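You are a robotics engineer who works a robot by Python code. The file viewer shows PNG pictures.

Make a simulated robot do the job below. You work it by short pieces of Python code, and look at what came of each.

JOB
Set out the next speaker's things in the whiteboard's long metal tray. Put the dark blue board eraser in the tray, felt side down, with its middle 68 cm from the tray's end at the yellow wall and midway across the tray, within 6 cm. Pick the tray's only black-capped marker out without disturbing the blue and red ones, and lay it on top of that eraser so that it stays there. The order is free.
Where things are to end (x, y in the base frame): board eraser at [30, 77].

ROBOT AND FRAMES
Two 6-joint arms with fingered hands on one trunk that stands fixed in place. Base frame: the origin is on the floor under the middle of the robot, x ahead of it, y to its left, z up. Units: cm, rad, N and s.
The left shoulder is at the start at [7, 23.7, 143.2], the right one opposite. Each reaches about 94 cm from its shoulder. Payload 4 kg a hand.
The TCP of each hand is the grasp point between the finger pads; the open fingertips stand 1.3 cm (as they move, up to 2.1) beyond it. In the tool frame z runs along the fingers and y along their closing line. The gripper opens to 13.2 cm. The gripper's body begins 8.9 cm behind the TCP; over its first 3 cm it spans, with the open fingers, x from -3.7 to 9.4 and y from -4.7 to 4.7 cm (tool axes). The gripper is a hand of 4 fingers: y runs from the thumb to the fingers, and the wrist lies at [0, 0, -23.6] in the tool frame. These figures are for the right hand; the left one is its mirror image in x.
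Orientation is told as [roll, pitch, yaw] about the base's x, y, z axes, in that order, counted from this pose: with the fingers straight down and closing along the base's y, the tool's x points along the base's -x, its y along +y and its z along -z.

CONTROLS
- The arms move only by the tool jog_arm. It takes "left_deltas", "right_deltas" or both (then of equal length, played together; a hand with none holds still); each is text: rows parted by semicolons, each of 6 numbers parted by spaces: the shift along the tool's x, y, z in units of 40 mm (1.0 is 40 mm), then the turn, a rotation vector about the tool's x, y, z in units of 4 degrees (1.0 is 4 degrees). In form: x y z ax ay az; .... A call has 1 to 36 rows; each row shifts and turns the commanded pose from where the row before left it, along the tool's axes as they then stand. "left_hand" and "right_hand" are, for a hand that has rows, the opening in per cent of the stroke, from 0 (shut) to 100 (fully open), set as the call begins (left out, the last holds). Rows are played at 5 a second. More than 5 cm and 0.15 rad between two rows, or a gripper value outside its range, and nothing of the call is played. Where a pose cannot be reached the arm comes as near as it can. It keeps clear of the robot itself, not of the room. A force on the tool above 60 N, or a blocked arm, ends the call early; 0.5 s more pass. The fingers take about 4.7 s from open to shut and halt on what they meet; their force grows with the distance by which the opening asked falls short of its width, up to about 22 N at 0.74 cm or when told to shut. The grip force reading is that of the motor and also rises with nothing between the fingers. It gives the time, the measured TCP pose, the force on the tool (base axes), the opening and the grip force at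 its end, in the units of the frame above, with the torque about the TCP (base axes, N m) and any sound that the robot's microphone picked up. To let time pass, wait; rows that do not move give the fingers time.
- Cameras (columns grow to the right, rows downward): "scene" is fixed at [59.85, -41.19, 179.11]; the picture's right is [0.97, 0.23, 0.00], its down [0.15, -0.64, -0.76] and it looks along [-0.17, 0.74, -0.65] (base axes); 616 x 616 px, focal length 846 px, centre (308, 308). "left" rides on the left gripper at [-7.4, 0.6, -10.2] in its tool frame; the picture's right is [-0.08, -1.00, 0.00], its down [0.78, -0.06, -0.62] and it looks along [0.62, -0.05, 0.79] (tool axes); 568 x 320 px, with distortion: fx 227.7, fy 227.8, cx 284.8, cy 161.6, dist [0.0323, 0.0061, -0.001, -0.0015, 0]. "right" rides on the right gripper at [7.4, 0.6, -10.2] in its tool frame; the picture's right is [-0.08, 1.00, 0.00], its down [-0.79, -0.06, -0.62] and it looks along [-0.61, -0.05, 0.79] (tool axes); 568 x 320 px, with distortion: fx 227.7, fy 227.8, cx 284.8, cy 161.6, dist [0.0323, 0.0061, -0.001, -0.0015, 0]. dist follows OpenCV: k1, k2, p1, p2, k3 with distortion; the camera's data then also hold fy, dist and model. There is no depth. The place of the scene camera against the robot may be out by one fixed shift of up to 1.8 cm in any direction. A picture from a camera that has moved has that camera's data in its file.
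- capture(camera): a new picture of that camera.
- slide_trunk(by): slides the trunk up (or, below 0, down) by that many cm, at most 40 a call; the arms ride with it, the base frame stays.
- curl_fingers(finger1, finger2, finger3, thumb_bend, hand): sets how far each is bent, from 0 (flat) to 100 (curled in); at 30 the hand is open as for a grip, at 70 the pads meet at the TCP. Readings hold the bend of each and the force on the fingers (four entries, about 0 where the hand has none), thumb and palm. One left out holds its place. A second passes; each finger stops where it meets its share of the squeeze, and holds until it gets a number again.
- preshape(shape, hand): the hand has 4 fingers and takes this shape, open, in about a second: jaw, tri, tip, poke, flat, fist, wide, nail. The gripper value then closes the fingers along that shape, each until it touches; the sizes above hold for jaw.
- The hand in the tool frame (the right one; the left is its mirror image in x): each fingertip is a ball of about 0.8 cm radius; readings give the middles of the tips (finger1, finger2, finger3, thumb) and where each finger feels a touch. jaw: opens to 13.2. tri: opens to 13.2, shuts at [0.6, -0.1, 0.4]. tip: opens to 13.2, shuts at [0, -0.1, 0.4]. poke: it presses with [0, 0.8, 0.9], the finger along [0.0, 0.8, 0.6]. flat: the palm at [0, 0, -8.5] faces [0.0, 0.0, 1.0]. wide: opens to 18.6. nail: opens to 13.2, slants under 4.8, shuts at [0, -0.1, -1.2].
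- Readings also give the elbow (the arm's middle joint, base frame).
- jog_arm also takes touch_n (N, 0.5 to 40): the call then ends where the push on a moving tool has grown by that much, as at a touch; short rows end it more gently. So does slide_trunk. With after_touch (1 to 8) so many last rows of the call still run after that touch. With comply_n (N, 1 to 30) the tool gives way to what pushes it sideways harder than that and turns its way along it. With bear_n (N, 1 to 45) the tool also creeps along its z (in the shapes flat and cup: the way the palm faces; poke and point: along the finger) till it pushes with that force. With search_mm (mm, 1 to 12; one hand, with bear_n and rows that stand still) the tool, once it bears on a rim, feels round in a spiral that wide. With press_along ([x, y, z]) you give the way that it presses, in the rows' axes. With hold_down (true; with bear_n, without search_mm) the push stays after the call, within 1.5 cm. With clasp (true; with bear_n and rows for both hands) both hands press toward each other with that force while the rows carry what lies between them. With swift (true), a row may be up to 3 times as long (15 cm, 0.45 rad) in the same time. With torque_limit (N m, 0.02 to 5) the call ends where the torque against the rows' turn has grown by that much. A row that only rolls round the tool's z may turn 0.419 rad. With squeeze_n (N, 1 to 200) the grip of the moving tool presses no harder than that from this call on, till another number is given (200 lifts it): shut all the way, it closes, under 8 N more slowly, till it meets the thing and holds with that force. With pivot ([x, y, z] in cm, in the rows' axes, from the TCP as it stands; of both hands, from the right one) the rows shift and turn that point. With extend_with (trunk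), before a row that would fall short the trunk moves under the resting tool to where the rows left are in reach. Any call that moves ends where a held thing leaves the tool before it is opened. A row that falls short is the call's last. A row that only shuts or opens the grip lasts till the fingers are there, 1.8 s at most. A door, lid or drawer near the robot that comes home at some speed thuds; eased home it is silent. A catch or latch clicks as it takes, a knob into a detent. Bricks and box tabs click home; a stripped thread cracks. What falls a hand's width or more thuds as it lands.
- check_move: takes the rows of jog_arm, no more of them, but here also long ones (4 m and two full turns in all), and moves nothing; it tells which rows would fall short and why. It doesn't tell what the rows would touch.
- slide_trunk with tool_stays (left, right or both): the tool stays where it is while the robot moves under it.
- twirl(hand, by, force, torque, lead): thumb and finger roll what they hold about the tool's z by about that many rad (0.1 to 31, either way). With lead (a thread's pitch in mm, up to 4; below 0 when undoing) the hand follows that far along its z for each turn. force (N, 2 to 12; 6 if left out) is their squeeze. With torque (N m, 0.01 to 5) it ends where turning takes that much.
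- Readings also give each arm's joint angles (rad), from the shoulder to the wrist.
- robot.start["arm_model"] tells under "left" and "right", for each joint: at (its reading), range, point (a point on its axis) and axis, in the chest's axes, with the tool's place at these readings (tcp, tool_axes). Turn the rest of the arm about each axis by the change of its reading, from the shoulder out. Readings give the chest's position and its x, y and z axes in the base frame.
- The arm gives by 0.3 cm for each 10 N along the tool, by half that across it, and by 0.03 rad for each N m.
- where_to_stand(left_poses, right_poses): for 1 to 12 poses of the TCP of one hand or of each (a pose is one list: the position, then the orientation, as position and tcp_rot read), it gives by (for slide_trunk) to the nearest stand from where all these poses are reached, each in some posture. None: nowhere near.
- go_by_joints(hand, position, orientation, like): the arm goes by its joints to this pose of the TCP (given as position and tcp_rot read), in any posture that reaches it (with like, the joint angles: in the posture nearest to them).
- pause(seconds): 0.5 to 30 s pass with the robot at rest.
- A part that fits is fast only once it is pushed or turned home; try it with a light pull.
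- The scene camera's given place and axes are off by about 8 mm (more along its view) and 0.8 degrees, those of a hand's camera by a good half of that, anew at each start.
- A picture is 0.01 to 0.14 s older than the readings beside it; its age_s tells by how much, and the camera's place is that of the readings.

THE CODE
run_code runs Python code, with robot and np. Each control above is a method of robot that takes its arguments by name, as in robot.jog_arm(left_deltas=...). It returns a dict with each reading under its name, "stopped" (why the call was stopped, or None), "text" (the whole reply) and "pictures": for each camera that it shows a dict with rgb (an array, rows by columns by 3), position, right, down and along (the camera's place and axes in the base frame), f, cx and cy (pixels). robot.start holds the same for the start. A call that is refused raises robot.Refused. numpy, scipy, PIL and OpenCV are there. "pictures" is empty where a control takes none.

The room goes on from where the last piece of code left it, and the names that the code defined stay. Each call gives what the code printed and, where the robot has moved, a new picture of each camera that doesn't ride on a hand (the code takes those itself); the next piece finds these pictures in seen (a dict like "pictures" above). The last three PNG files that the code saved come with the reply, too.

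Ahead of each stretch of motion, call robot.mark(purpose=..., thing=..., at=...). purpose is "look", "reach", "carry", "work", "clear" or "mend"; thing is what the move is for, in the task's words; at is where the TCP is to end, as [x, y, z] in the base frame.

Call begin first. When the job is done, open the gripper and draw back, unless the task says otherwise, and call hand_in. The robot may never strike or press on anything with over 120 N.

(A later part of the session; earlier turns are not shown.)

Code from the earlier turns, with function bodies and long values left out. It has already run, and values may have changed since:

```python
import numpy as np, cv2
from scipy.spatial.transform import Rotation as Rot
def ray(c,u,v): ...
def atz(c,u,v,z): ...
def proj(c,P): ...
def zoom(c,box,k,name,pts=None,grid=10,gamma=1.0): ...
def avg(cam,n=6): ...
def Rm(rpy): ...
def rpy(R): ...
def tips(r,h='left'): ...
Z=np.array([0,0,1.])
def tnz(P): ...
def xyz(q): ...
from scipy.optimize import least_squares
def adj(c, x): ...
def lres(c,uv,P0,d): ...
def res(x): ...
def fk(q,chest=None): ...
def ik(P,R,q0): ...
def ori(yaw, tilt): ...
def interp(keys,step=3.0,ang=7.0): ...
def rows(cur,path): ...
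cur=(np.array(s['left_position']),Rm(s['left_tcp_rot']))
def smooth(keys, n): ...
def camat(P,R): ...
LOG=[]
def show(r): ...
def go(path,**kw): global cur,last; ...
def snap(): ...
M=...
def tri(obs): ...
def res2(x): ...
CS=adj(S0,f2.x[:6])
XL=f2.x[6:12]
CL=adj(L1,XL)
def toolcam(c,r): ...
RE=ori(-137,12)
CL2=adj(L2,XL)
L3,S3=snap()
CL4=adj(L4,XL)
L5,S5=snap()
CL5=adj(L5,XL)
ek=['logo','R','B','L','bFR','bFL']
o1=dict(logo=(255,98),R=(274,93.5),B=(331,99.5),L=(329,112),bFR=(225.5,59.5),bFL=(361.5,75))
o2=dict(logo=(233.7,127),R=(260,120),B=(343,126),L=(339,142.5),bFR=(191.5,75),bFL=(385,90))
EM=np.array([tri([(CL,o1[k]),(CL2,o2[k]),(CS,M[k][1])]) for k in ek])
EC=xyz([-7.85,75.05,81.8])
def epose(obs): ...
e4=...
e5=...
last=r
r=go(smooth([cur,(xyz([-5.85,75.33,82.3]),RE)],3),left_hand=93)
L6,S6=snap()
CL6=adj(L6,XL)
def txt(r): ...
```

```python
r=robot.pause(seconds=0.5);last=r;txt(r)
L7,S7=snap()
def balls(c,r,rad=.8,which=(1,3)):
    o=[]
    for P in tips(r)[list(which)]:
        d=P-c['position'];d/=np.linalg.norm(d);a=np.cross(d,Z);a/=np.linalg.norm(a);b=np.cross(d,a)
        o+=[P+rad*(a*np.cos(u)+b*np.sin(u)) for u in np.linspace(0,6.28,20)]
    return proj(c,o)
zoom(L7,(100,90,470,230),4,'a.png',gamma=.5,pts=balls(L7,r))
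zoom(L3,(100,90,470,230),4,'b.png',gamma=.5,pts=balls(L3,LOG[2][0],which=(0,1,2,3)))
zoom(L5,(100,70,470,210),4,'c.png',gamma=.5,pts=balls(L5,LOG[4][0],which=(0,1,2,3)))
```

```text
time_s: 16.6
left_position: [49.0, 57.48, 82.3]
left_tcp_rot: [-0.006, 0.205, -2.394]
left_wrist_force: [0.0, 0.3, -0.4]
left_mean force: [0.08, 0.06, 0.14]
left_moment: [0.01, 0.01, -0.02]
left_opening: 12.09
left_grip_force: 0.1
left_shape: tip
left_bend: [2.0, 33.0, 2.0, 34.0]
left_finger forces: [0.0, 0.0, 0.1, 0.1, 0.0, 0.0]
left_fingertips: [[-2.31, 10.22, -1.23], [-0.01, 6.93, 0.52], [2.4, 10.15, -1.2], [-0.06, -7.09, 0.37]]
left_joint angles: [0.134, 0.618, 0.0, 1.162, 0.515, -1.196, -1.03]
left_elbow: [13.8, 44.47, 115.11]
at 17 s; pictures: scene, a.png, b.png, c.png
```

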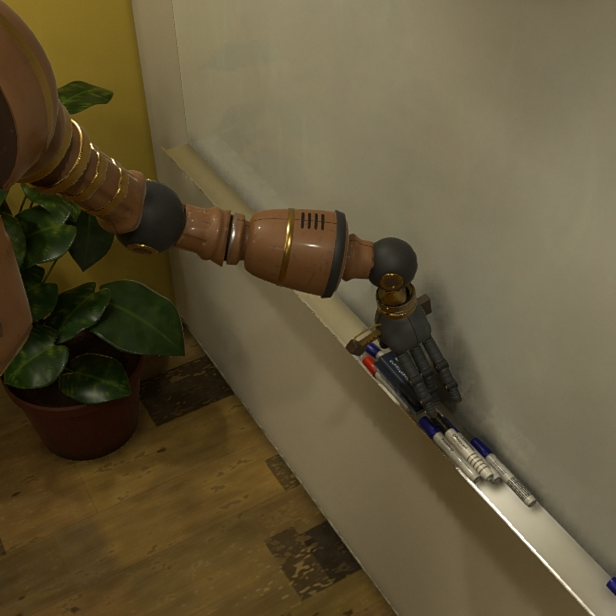

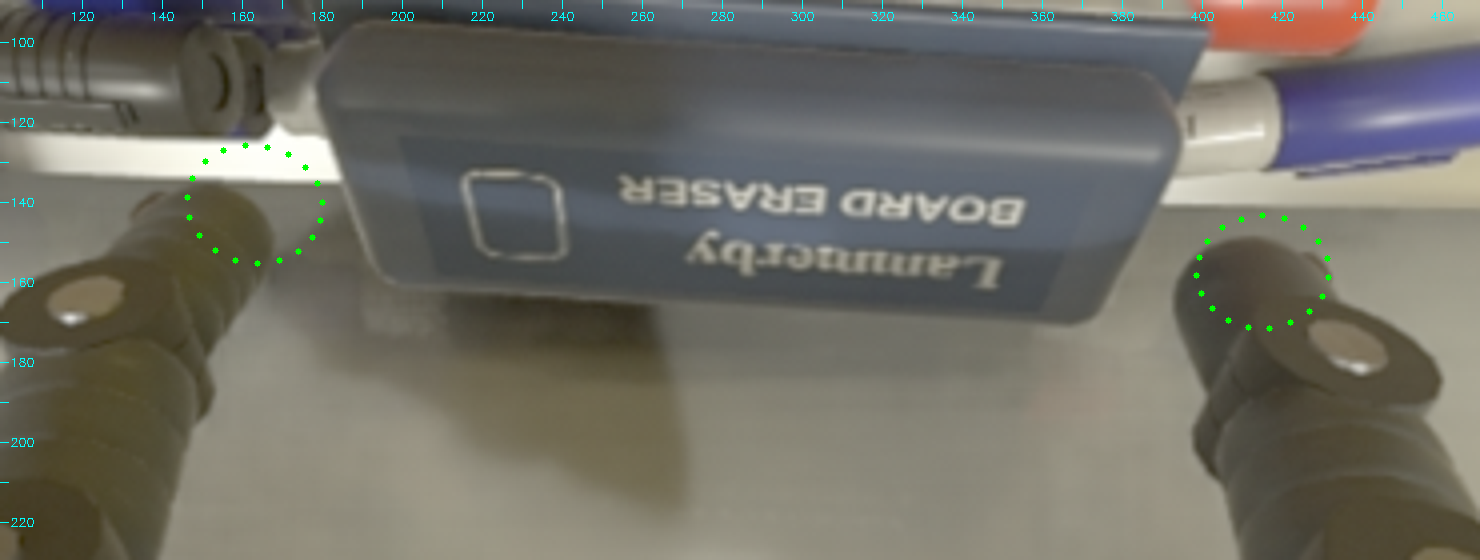

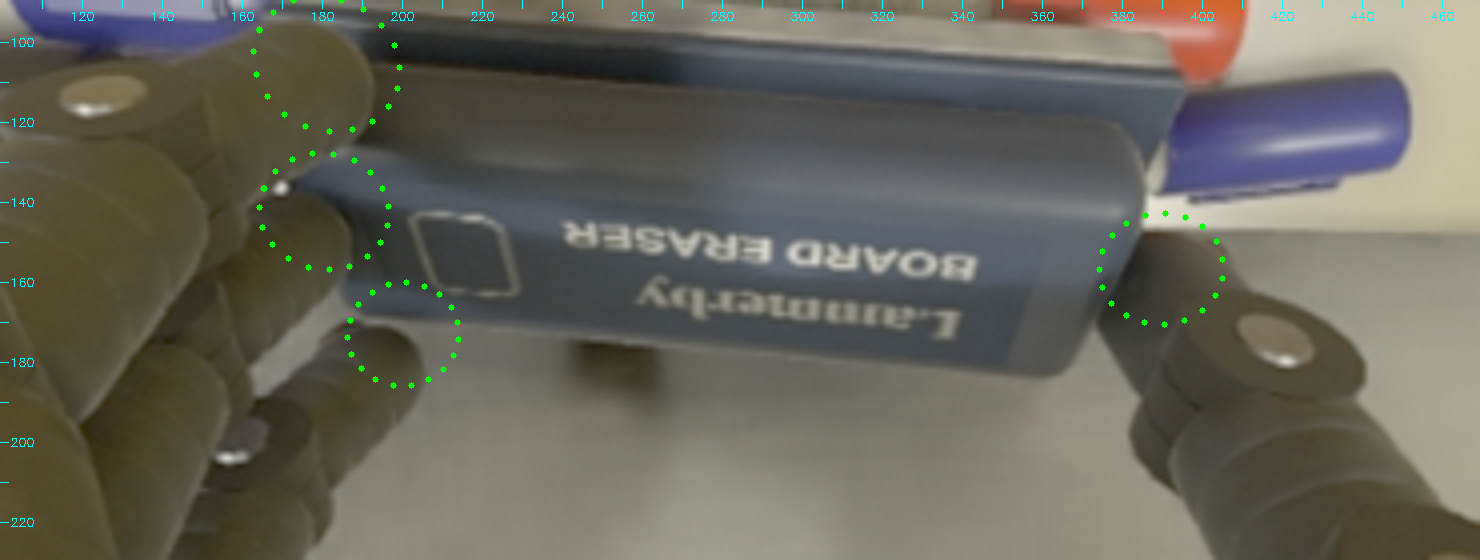

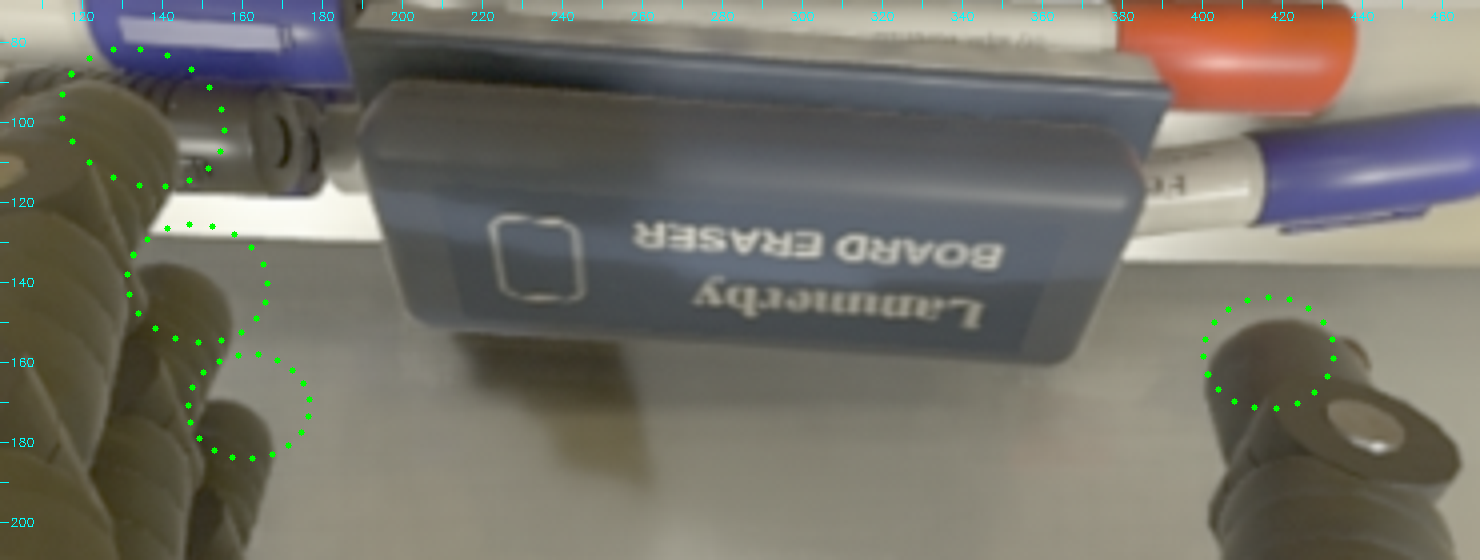

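```python
r=go(smooth([cur,(xyz([-5.83,75.4,80.35]),RE)],5),touch_n=2);txt(r);print(tnz(tips(r)).round(2))
L8,S8=snap();CL8=adj(L8,XL)
zoom(L8,(0,0,568,320),2.5,'a.png',grid=20,gamma=.6,pts=balls(CL8,r))
zoom(S8,(350,330,510,490),7,'c.png',gamma=.6,pts=proj(CS,tips(last)))
```

```text
stopped None | tnz [-5.62 75.33 80.48] rot [-0.006, 0.205, -2.394] F(tnz) [-0.3 -0.   0. ] open 12.29 grip 0.0 ff [0.0, 0.1, 0.0, 0.0, 0.3, 0.0] q [0.159, 0.59, 0.0, 1.087, 0.494, -1.148, -1.058]
time_s: 17.9
left_position: [49.29, 57.24, 80.48]
left_tcp_rot: [-0.006, 0.205, -2.394]
left_wrist_force: [-0.2, 0.2, 0.0]
left_moment: [0.03, 0.05, -0.04]
left_opening: 12.29
left_grip_force: 0.0
left_shape: tip
left_bend: [2.0, 33.0, 2.0, 33.0]
left_finger forces: [0.0, 0.1, 0.0, 0.0, 0.3, 0.0]
left_fingertips: [[-2.29, 10.14, -1.39], [-0.01, 6.93, 0.52], [2.35, 10.2, -1.36], [-0.06, -7.09, 0.37]]
left_touch: [-, -, -, [-0.12, -6.45, 0.97]]
left_joint angles: [0.159, 0.59, 0.0, 1.087, 0.494, -1.148, -1.058]
left_elbow: [14.59, 43.48, 114.23]
left joints allow a turn about the tool's z of: [1.92, -4.014]
[[  4.42  72.43  81.32]
 [  1.3   75.17  79.93]
 [  4.66  76.98  82.23]
 [-12.71  75.6   80.15]]
at 18 s; pictures: scene, a.png, c.png
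```

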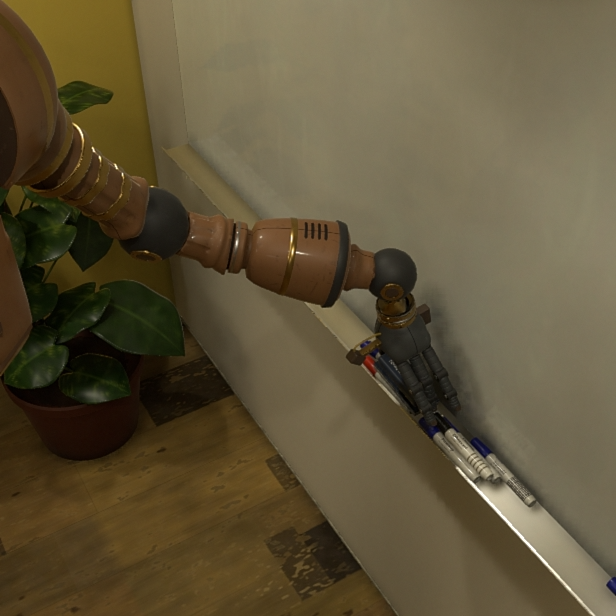

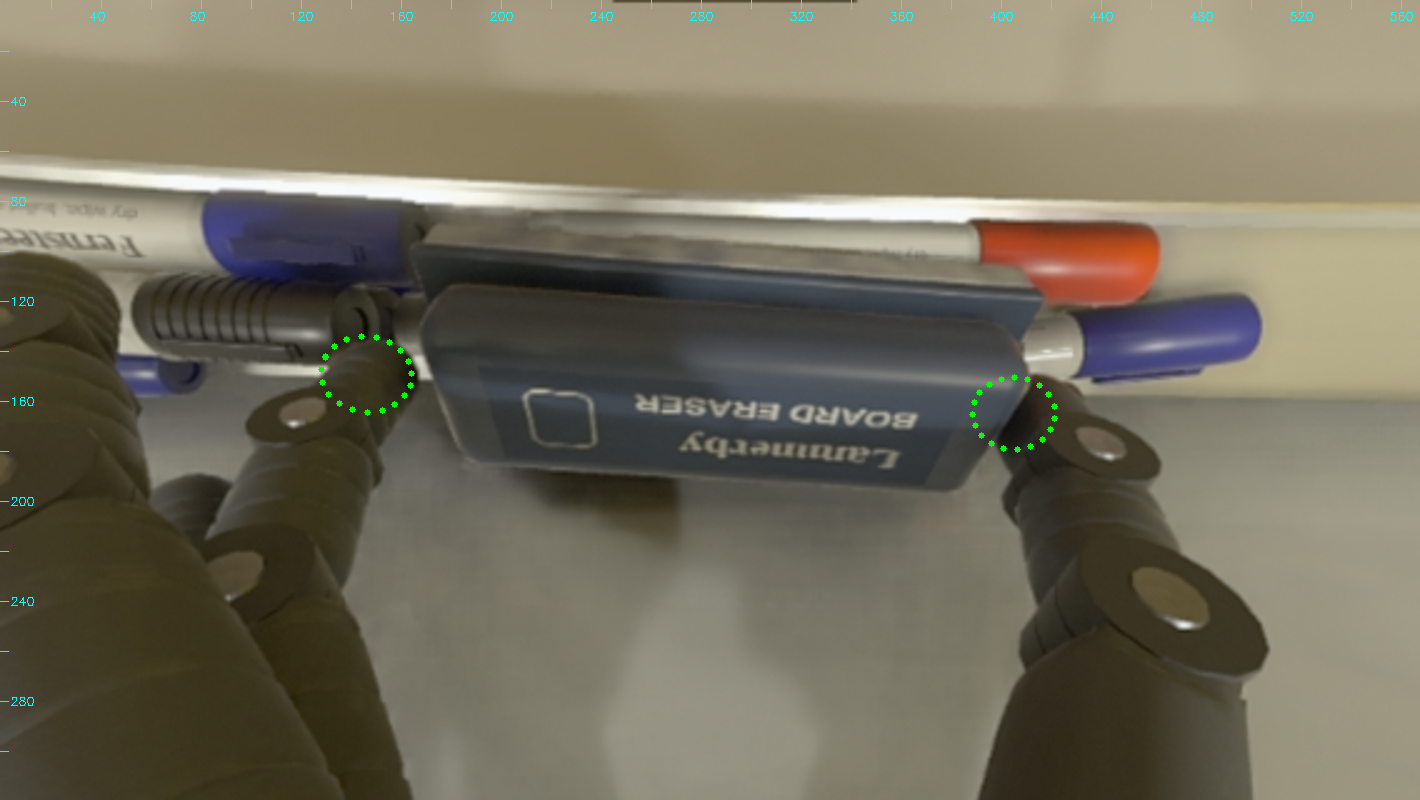

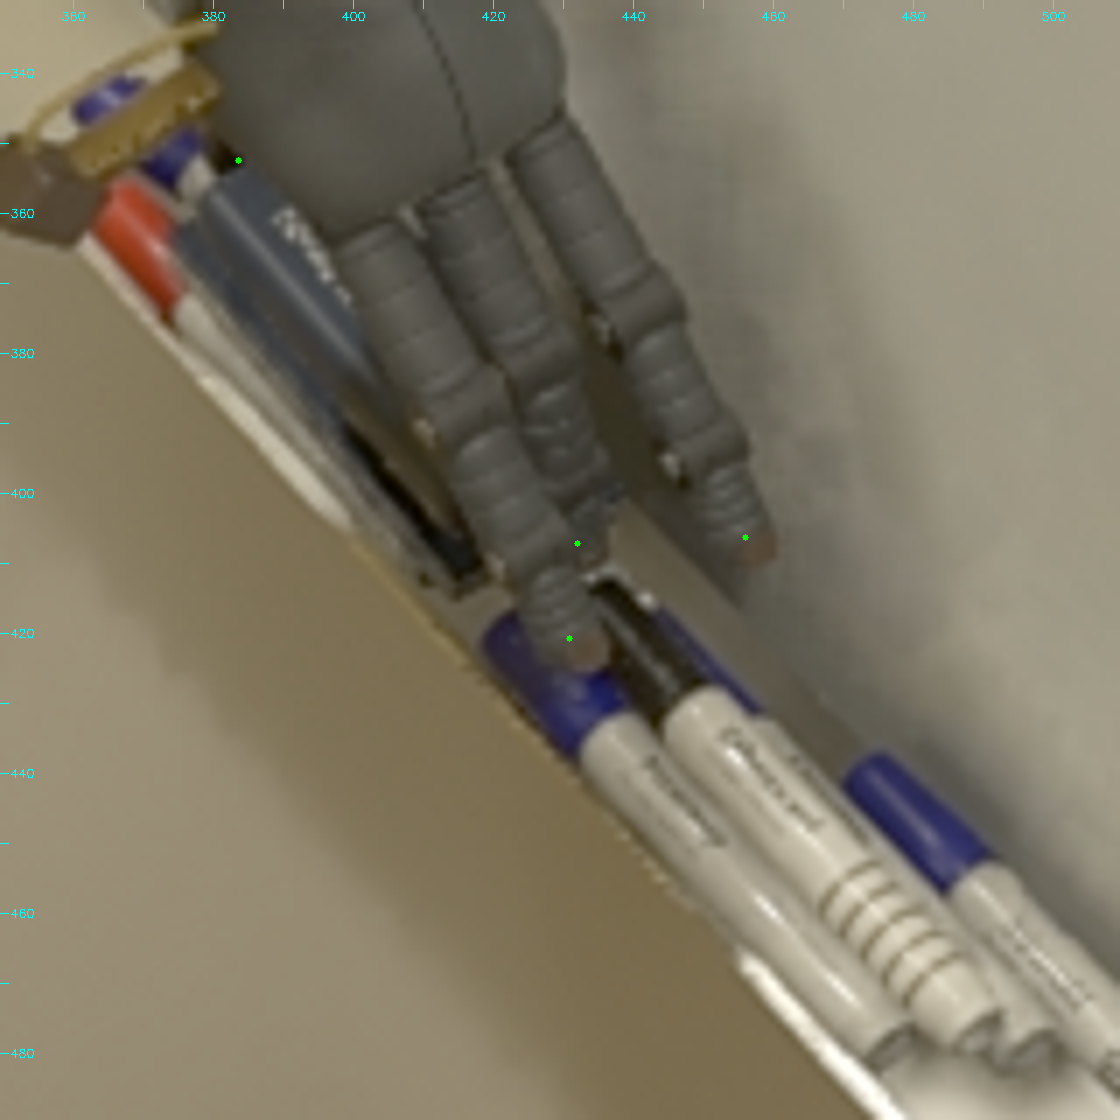

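```python
Pg=xyz([-6.1,75.42,80.5])
r=go([(Pg,RE)]*6,left_hand=0,squeeze_n=7);txt(r);print(tnz(tips(r)).round(2))
L9,S9=snap();CL9=adj(L9,XL)
zoom(L9,(0,0,568,320),2.5,'a.png',grid=20,gamma=.6,pts=balls(CL9,r))
zoom(S9,(350,330,510,490),7,'c.png',gamma=.6,pts=proj(CS,tips(last)))
```

```text
stopped None | tnz [-6.06 75.23 80.55] rot [-0.007, 0.207, -2.395] F(tnz) [-0.1 -0.5  1.2] open 11.14 grip 7.3 ff [0.0, 5.9, 0.0, 0.0, 6.0, 0.1] q [0.154, 0.595, 0.0, 1.093, 0.497, -1.15, -1.058]
time_s: 19.7
left_position: [48.91, 57.48, 80.55]
left_tcp_rot: [-0.007, 0.207, -2.395]
left_wrist_force: [-0.4, -0.3, 1.2]
left_mean force: [0.09, 0.13, 1.06]
left_moment: [0.02, 0.02, -0.02]
left_opening: 11.14
left_grip_force: 7.3
left_shape: tip
left_bend: [19.0, 37.0, 19.0, 36.0]
left_finger forces: [0.0, 5.9, 0.0, 0.0, 6.0, 0.1]
left_fingertips: [[-2.31, 8.55, -0.08], [-0.04, 6.14, 0.55], [2.28, 8.58, 0.02], [0.0, -6.58, 0.33]]
left_touch: [-, [-0.01, 5.71, 0.67], -, [-0.08, -6.03, 0.34]]
left_joint angles: [0.154, 0.595, 0.0, 1.093, 0.497, -1.15, -1.058]
left_elbow: [14.78, 43.91, 114.38]
left joints allow a turn about the tool's z of: [1.92, -4.014]
[[ 2.400e+00  7.263e+01  8.009e+01]
 [ 7.000e-02  7.507e+01  7.996e+01]
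 [ 2.600e+00  7.714e+01  8.094e+01]
 [-1.263e+01  7.554e+01  8.027e+01]]
at 20 s; pictures: scene, a.png, c.png
```

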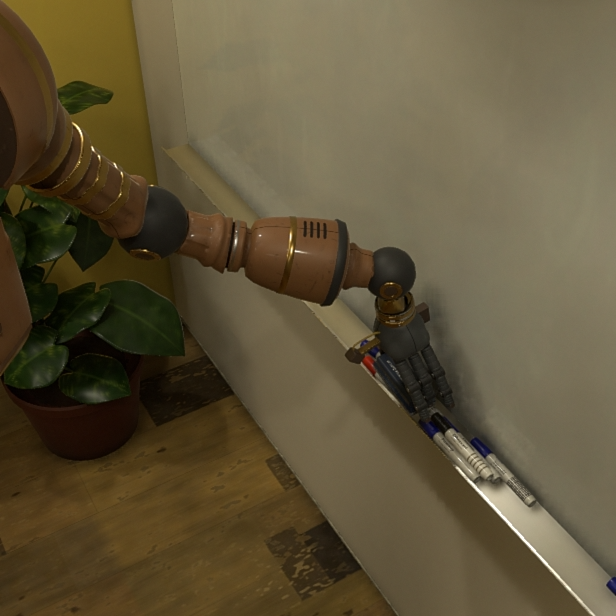

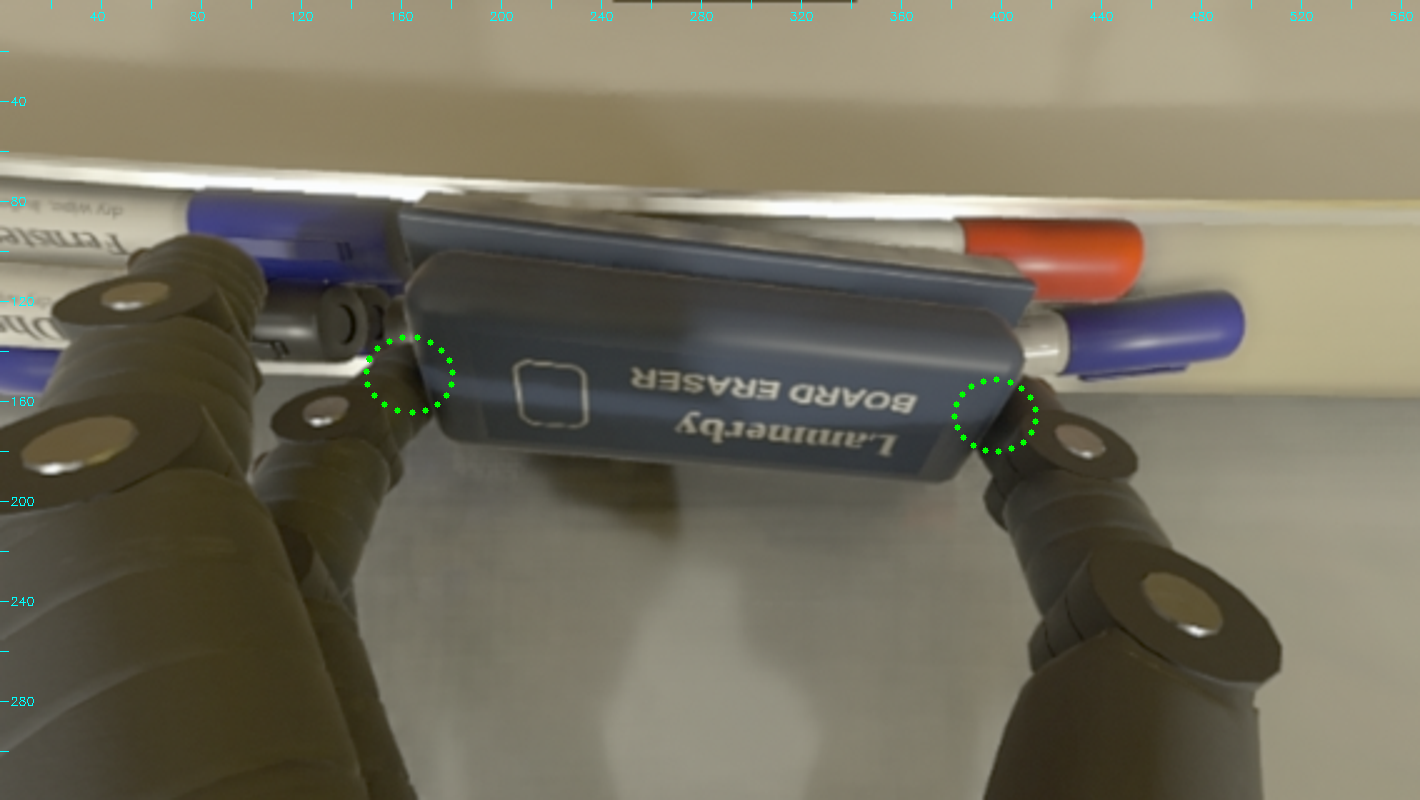

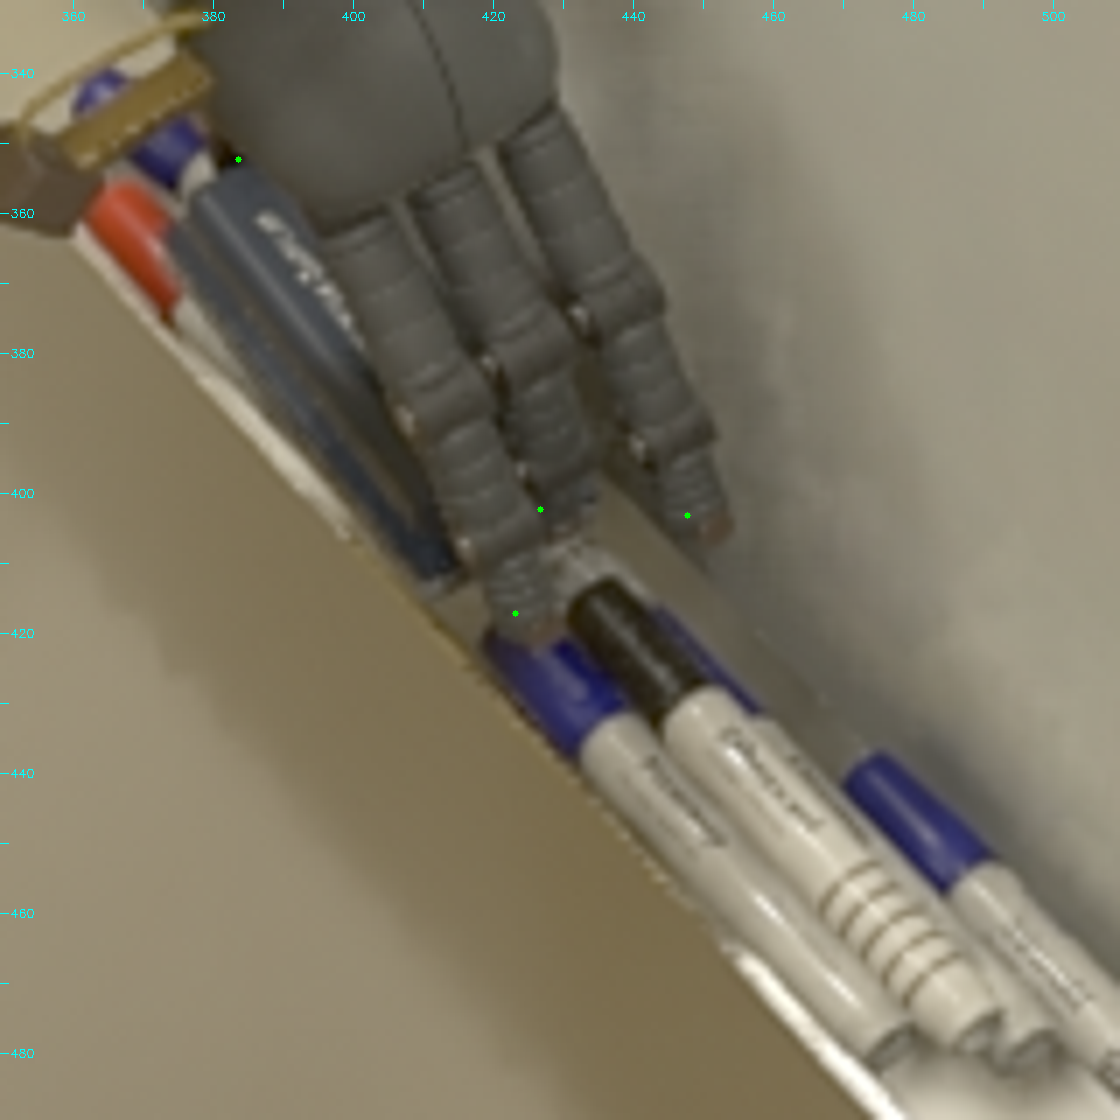

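```python
e9=epose([(CL9,dict(logo=(220,157),R=(256,150.5),B=(360.5,161),L=(354,177),bFR=(159,84.5),bFL=(413.5,115))),(CS,dict(B=(388,361.5),bFL=(373,362.5),bFR=(411.5,412)))])
def spline(keys,n):
    from scipy.interpolate import PchipInterpolator
    from scipy.spatial.transform import Slerp
    ts=np.array([k[0] for k in keys],float);ts/=ts[-1]
    fp=PchipInterpolator(ts,np.array([tnz(k[1]) for k in keys]));fr=Slerp(ts,Rot.from_matrix([k[2] for k in keys]))
    o=[]
    for i in range(1,n+1):
        u=i/n;u=min(1,.6*u+.4*(3*u*u-2*u**3));o.append((xyz(fp(u)),fr(u).as_matrix()))
    return o
RP=ori(-131,20)
path=spline([(0,cur[0],RE),(4,xyz([-6.1,75.2,83.2]),RE),(7,xyz([-10,75,84.3]),ori(-136,13)),(13,xyz([-24,75,83.7]),ori(-133,17)),(18,xyz([-33,75.4,81.8]),RP)],20)
q=last['left_joint angles']
for P,R in path[1::3]:
    q,e=ik(P,R,q);print(tnz(P).round(1),q.round(2),round(e,2))
c=robot.check_move(left_deltas=rows(cur,path))['text'];print(c)
if c.startswith('every'):
    robot.mark(purpose='carry',thing='dark blue board eraser',at=[30,77,78.5])
    r=go(path);txt(r)
    L10,S10=snap();CL10=adj(L10,XL)
    zoom(L10,(0,0,568,320),2.5,'a.png',grid=20,gamma=.7)
    zoom(L10,(150,60,430,210),5,'b.png',gamma=.6)
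    zoom(S10,(250,190,410,350),7,'c.png',gamma=.6,pts=proj(CS,tips(last)))
```

```text
top centre [-6.46 74.73 81.2 ] rot deg tnz [-5.2 -1.7 -4.3] rms 1.3
[-6.1 75.4 81.5] [ 0.14  0.61  0.    1.13  0.51 -1.17 -1.04] 0.0
[-6.1 75.2 83.1] [ 0.11  0.63  0.    1.2   0.52 -1.21 -1.01] 0.0
[-9.8 75.  84.3] [ 0.01  0.73  0.    1.27  0.62 -1.18 -0.96] 0.0
[-16.9  75.   84.1] [-0.16  0.87  0.    1.29  0.77 -1.02 -0.93] 0.0
[-24.4  75.   83.7] [-0.33  0.99  0.    1.24  0.93 -0.82 -0.96] 0.0
[-29.6  75.2  82.8] [-0.4   1.02  0.    1.14  1.06 -0.69 -1.05] 0.0
[-33.   75.4  81.8] [-0.4   1.01  0.    1.04  1.15 -0.62 -1.17] 0.0
every row is in reach
left fingertips at the last pose, as now bent (base frame): [[35.0, 69.3, 81.2], [34.7, 72.7, 81.4], [37.8, 72.6, 82.8], [25.1, 81.1, 81.2]]
stopped None | tnz [-32.91  75.29  81.62] rot [0.031, 0.347, -2.279] F(tnz) [-0.3 -0.4 -1.1] open 11.45 grip 6.8 ff [0.0, 6.0, 0.1, 0.1, 5.9, 0.0] q [-0.407, 1.016, 0.0, 1.051, 1.155, -0.613, -1.161]
time_s: 24.2
left_position: [29.97, 76.51, 81.62]
left_tcp_rot: [0.031, 0.347, -2.279]
left_wrist_force: [-0.5, -0.1, -1.1]
left_moment: [0.01, 0.02, -0.02]
left_opening: 11.45
left_grip_force: 6.8
left_shape: tip
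left_bend: [26.0, 37.0, 26.0, 34.0]
left_finger forces: [0.0, 6.0, 0.1, 0.1, 5.9, 0.0]
left_fingertips: [[-2.31, 7.85, 0.38], [-0.04, 6.14, 0.55], [2.23, 7.88, 0.35], [-0.07, -6.56, 0.4]]
left_touch: [-, [-0.07, 5.55, 0.65], -, [-0.02, -5.8, 0.39]]
left_joint angles: [-0.407, 1.016, 0.0, 1.051, 1.155, -0.613, -1.161]
left_elbow: [2.47, 54.11, 124.78]
left joints allow a turn about the tool's z of: [1.745, -4.189]
at 24 s; pictures: scene, a.png, b.png, c.png
```

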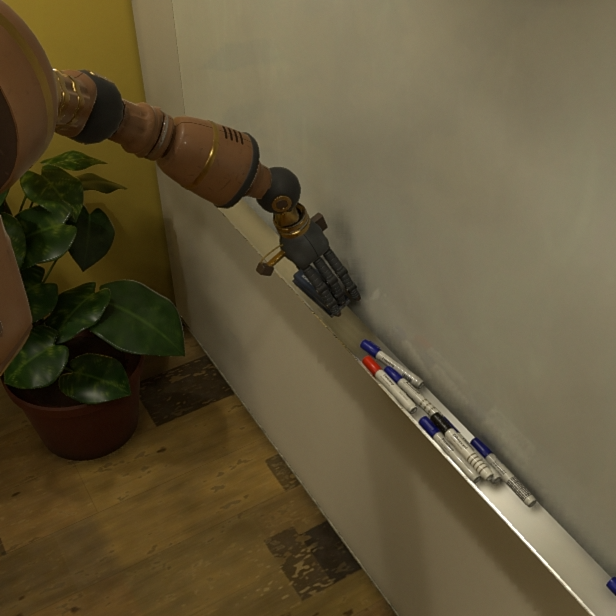

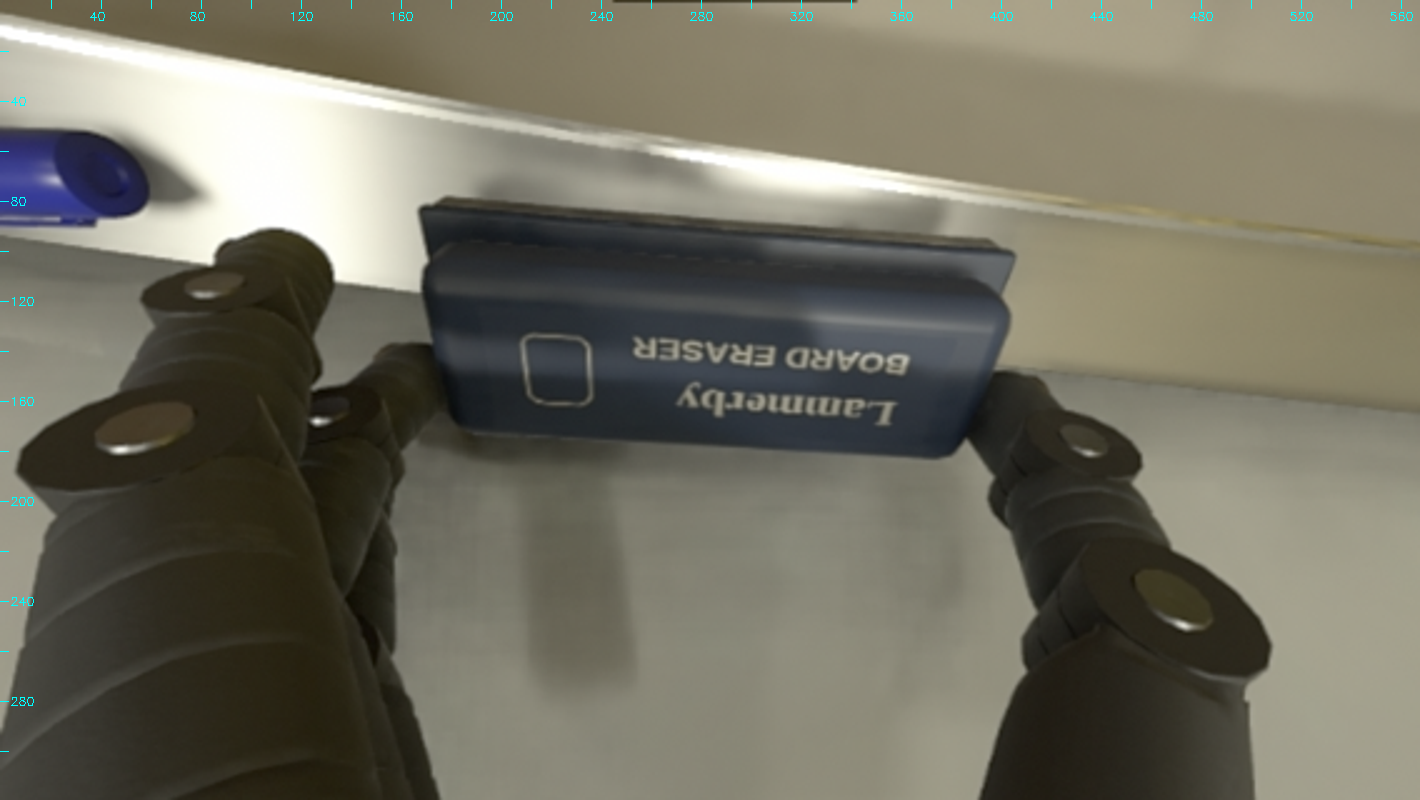

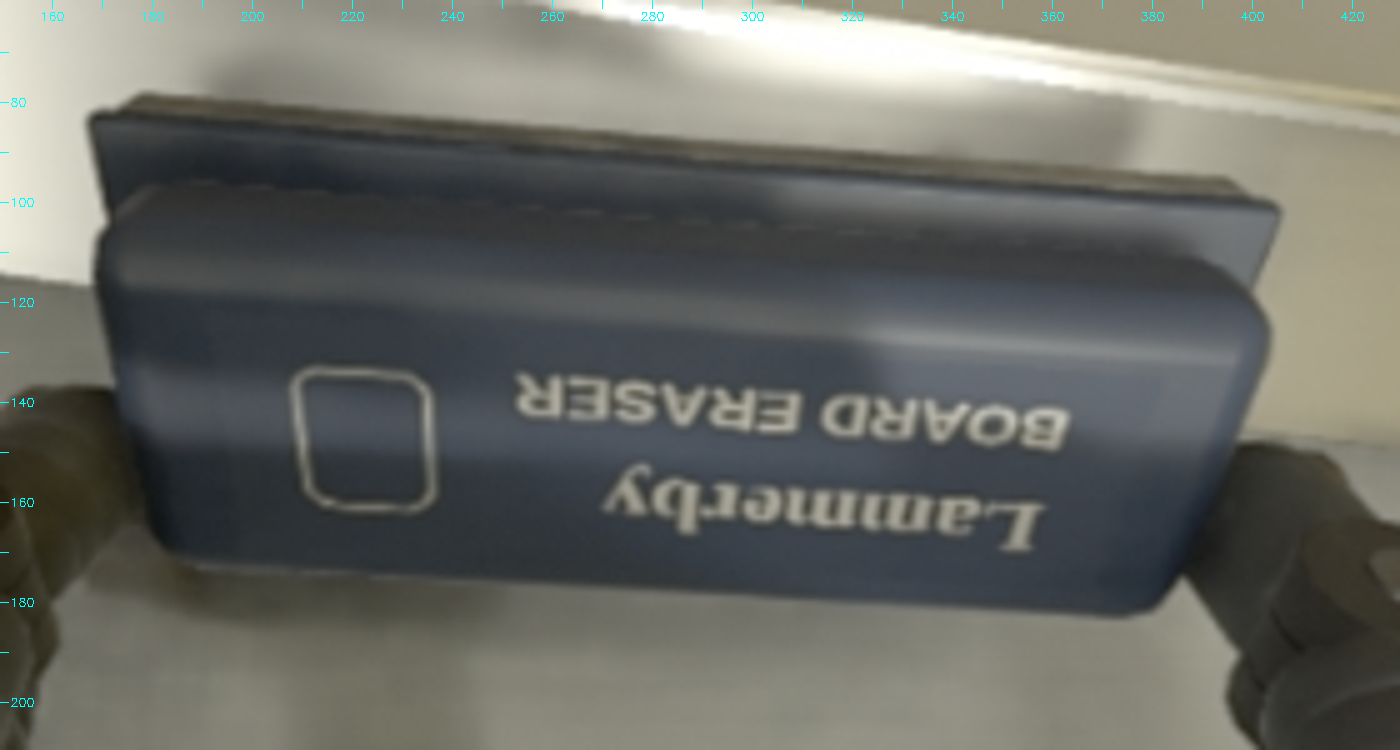

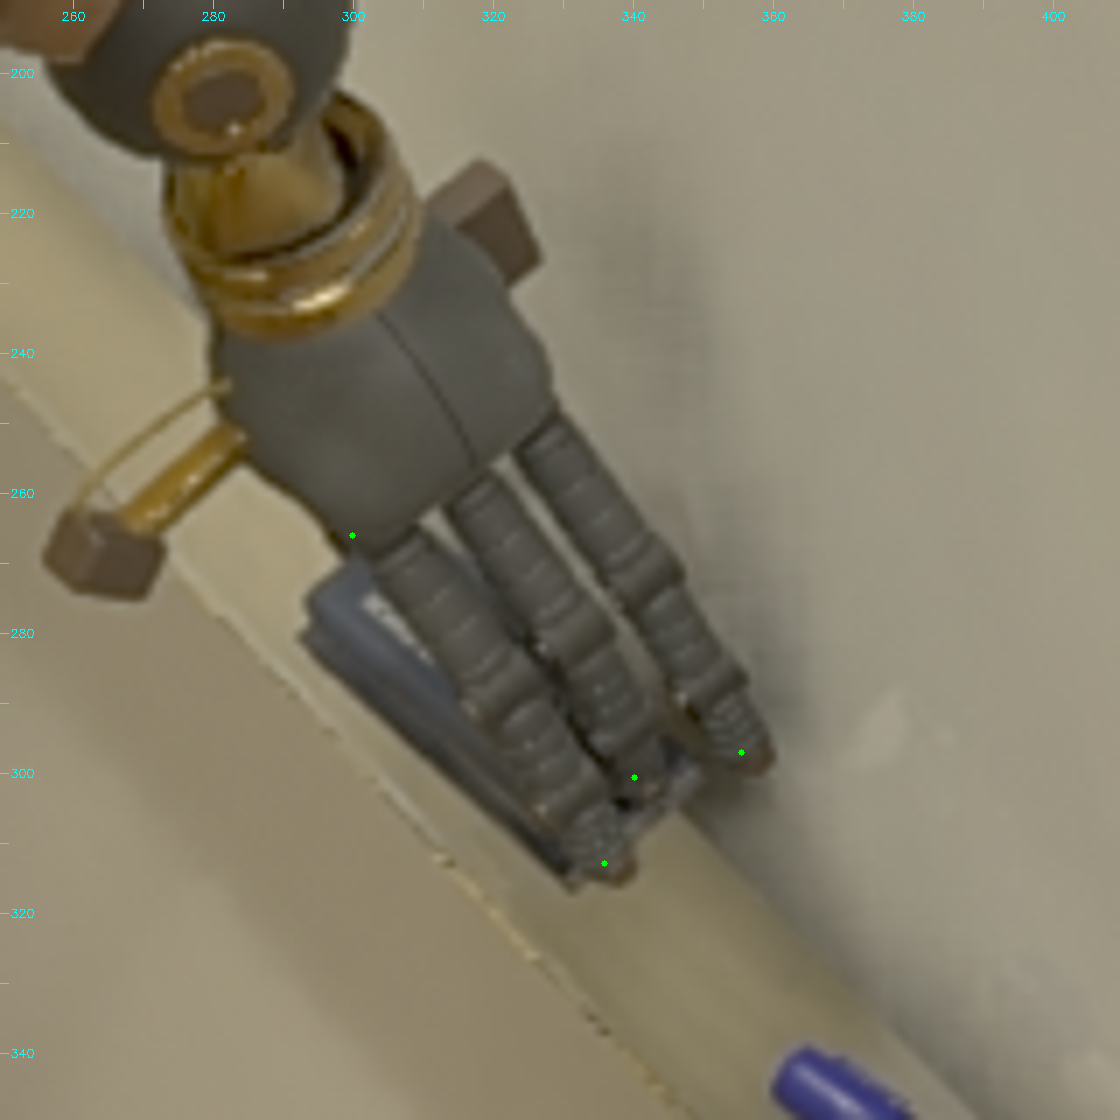

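```python
def epose(obs,x0=None):
    def g(x):
        P=(EM-EC)@Rot.from_rotvec(xyz(x[3:])).as_matrix().T+EC+xyz(x[:3]);o=[]
        for c,d in obs:
            for k,uv in d.items():o+=list(proj(c,P[ek.index(k)])[0]-uv)
        return o
    f=least_squares(g,np.zeros(6) if x0 is None else x0);print('top centre',(tnz(EC)+f.x[:3]).round(2),'rot deg tnz',np.degrees(f.x[3:]).round(1),'rms',np.sqrt(np.mean(f.fun**2)).round(2))
    print(tnz((EM-EC)@Rot.from_rotvec(xyz(f.x[3:])).as_matrix().T+EC+xyz(f.x[:3])).round(2));return f.x
e10=epose([(CL10,dict(logo=(222.5,147.5),R=(257,138.5),B=(358.5,145),L=(354,164.5),bFR=(167,83),bFL=(406,101))),(CS,dict(B=(303.5,276),bFL=(292.3,280.3),bFR=(331,315)))],[-25,0,0,0,0,0])
print('lip',[tnz(atz(CL10,*uv,77.3)).round(2) for uv in [(180,40),(300,59),(429,81)]])
print('back',[tnz(atz(CL10,*uv,76)).round(2) for uv in [(40,99),(160,115.5),(410,147),(560,163)]])
zoom(S10,(345,325,545,525),6,'c.png',gamma=.7)
```

```text
top centre [-33.16  74.66  81.73] rot deg tnz [10.8 -3.9  4.2] rms 0.91
[[-29.89  74.68  81.74]
 [-31.51  73.92  81.52]
 [-36.6   73.71  81.25]
 [-36.7   74.71  81.79]
 [-26.83  73.48  79.09]
 [-39.03  72.67  78.82]]
lip [array([-27.23,  72.25,  77.3 ]), array([-33.27,  72.18,  77.3 ]), array([-40.56,  72.34,  77.3 ])]
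back [array([-15.46,  79.7 ,  76.  ]), array([-23.56,  79.7 ,  76.  ]), array([-44.45,  79.62,  76.  ]), array([-57.88,  79.38,  76.  ])]
at 24 s; pictures: c.png
```

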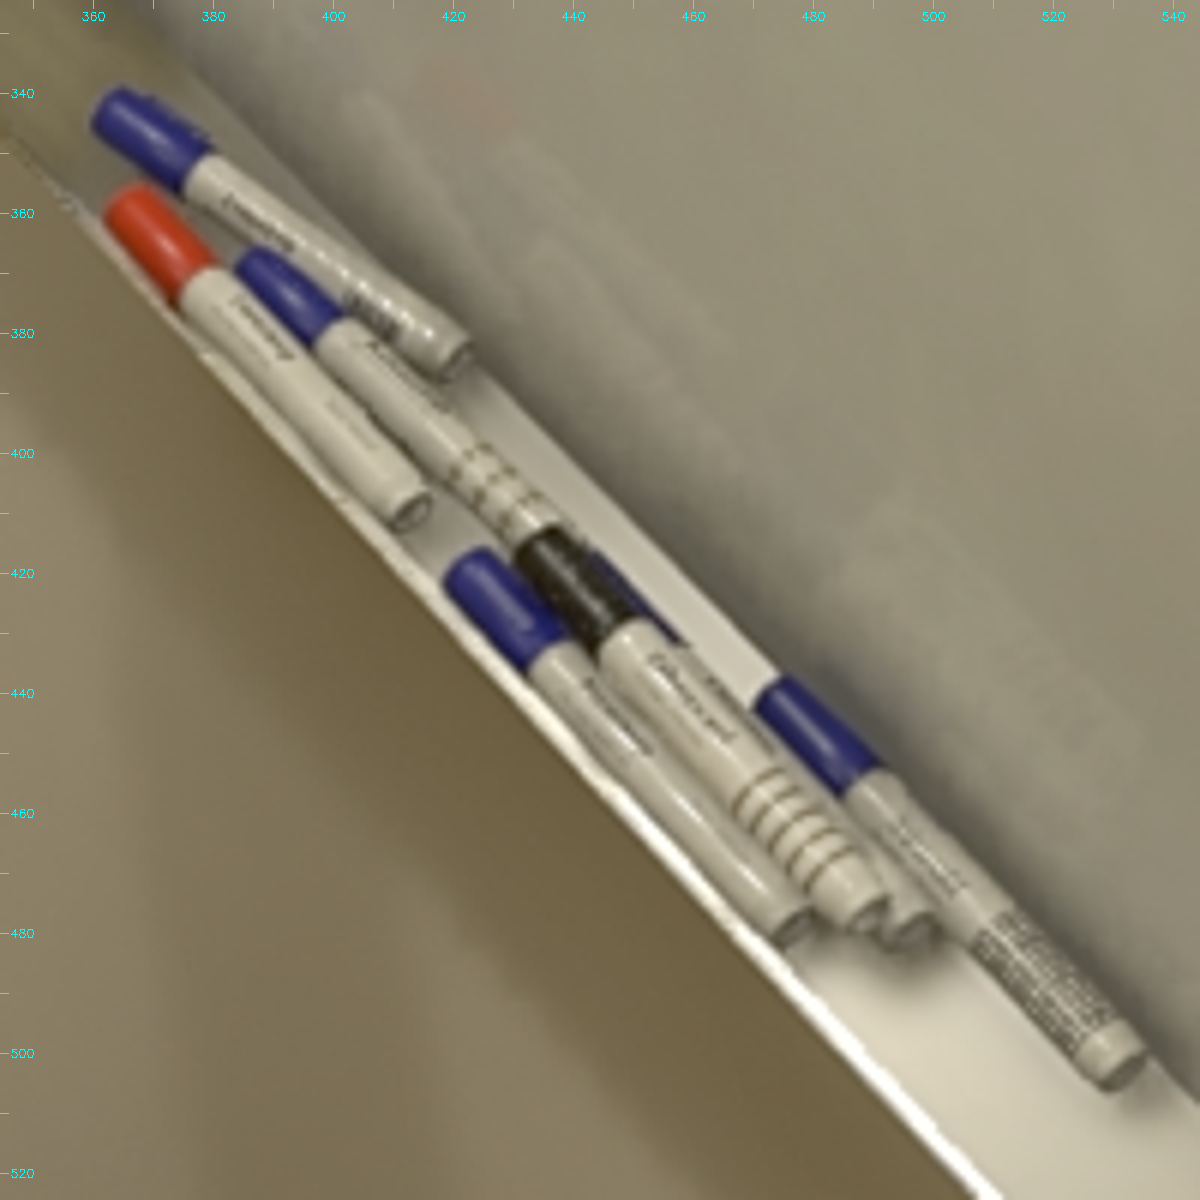

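```python
RP=ori(-135,12)
path=smooth([cur,(xyz([-33.05,75.85,80.6]),RP)],4)+[(xyz([-33.05,75.85,z]),RP) for z in np.arange(80.2,78.15,-.25)]
r=go(path,touch_n=3);txt(r);print(tnz(tips(r)).round(2))
L11,S11=snap();CL11=adj(L11,XL)
zoom(L11,(0,0,568,320),2.5,'a.png',grid=20,gamma=.7)
zoom(L11,(150,60,430,210),5,'b.png',gamma=.6)
zoom(S11,(250,190,410,350),7,'c.png',gamma=.6,pts=proj(CS,tips(last)))
```

```text
stopped stopped in row 10 (left hand): the force on the tool changed by as much as was asked; the commanded pose now lies on the row's line, as far along as the tool got | tnz [-33.06  75.91  79.42] rot [0.006, 0.207, -2.359] F(tnz) [-0.1 -0.1  0. ] open 11.45 grip 7.4 ff [0.0, 5.8, 0.1, 0.0, 5.9, 0.0] q [-0.106, 0.918, 0.0, 0.745, 1.173, -0.819, -1.538]
time_s: 26.8
left_position: [30.3, 77.06, 79.42]
left_tcp_rot: [0.006, 0.207, -2.359]
left_wrist_force: [-0.1, 0.0, 0.0]
left_moment: [-0.05, -0.03, 0.01]
left_opening: 11.45
left_grip_force: 7.4
left_shape: tip
left_bend: [26.0, 37.0, 26.0, 34.0]
left_finger forces: [0.0, 5.8, 0.1, 0.0, 5.9, 0.0]
left_fingertips: [[-2.31, 7.85, 0.38], [-0.04, 6.14, 0.55], [2.23, 7.88, 0.35], [-0.07, -6.56, 0.4]]
left_touch: [-, [-0.01, 5.57, 0.59], -, [-0.04, -5.8, 0.4]]
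left_joint angles: [-0.106, 0.918, 0.0, 0.745, 1.173, -0.819, -1.538]
left_elbow: [7.6, 52.15, 120.98]
left joints allow a turn about the tool's z of: [1.396, -4.538]
stopped in row 10 (left hand): the force on the tool changed by as much as was asked; the commanded pose now lies on the row's line, as far along as the tool got
[[-25.22  73.7   78.62]
 [-26.92  75.96  78.91]
 [-25.18  78.14  79.58]
 [-39.62  75.96  78.98]]
at 27 s; pictures: scene, a.png, b.png, c.png
```

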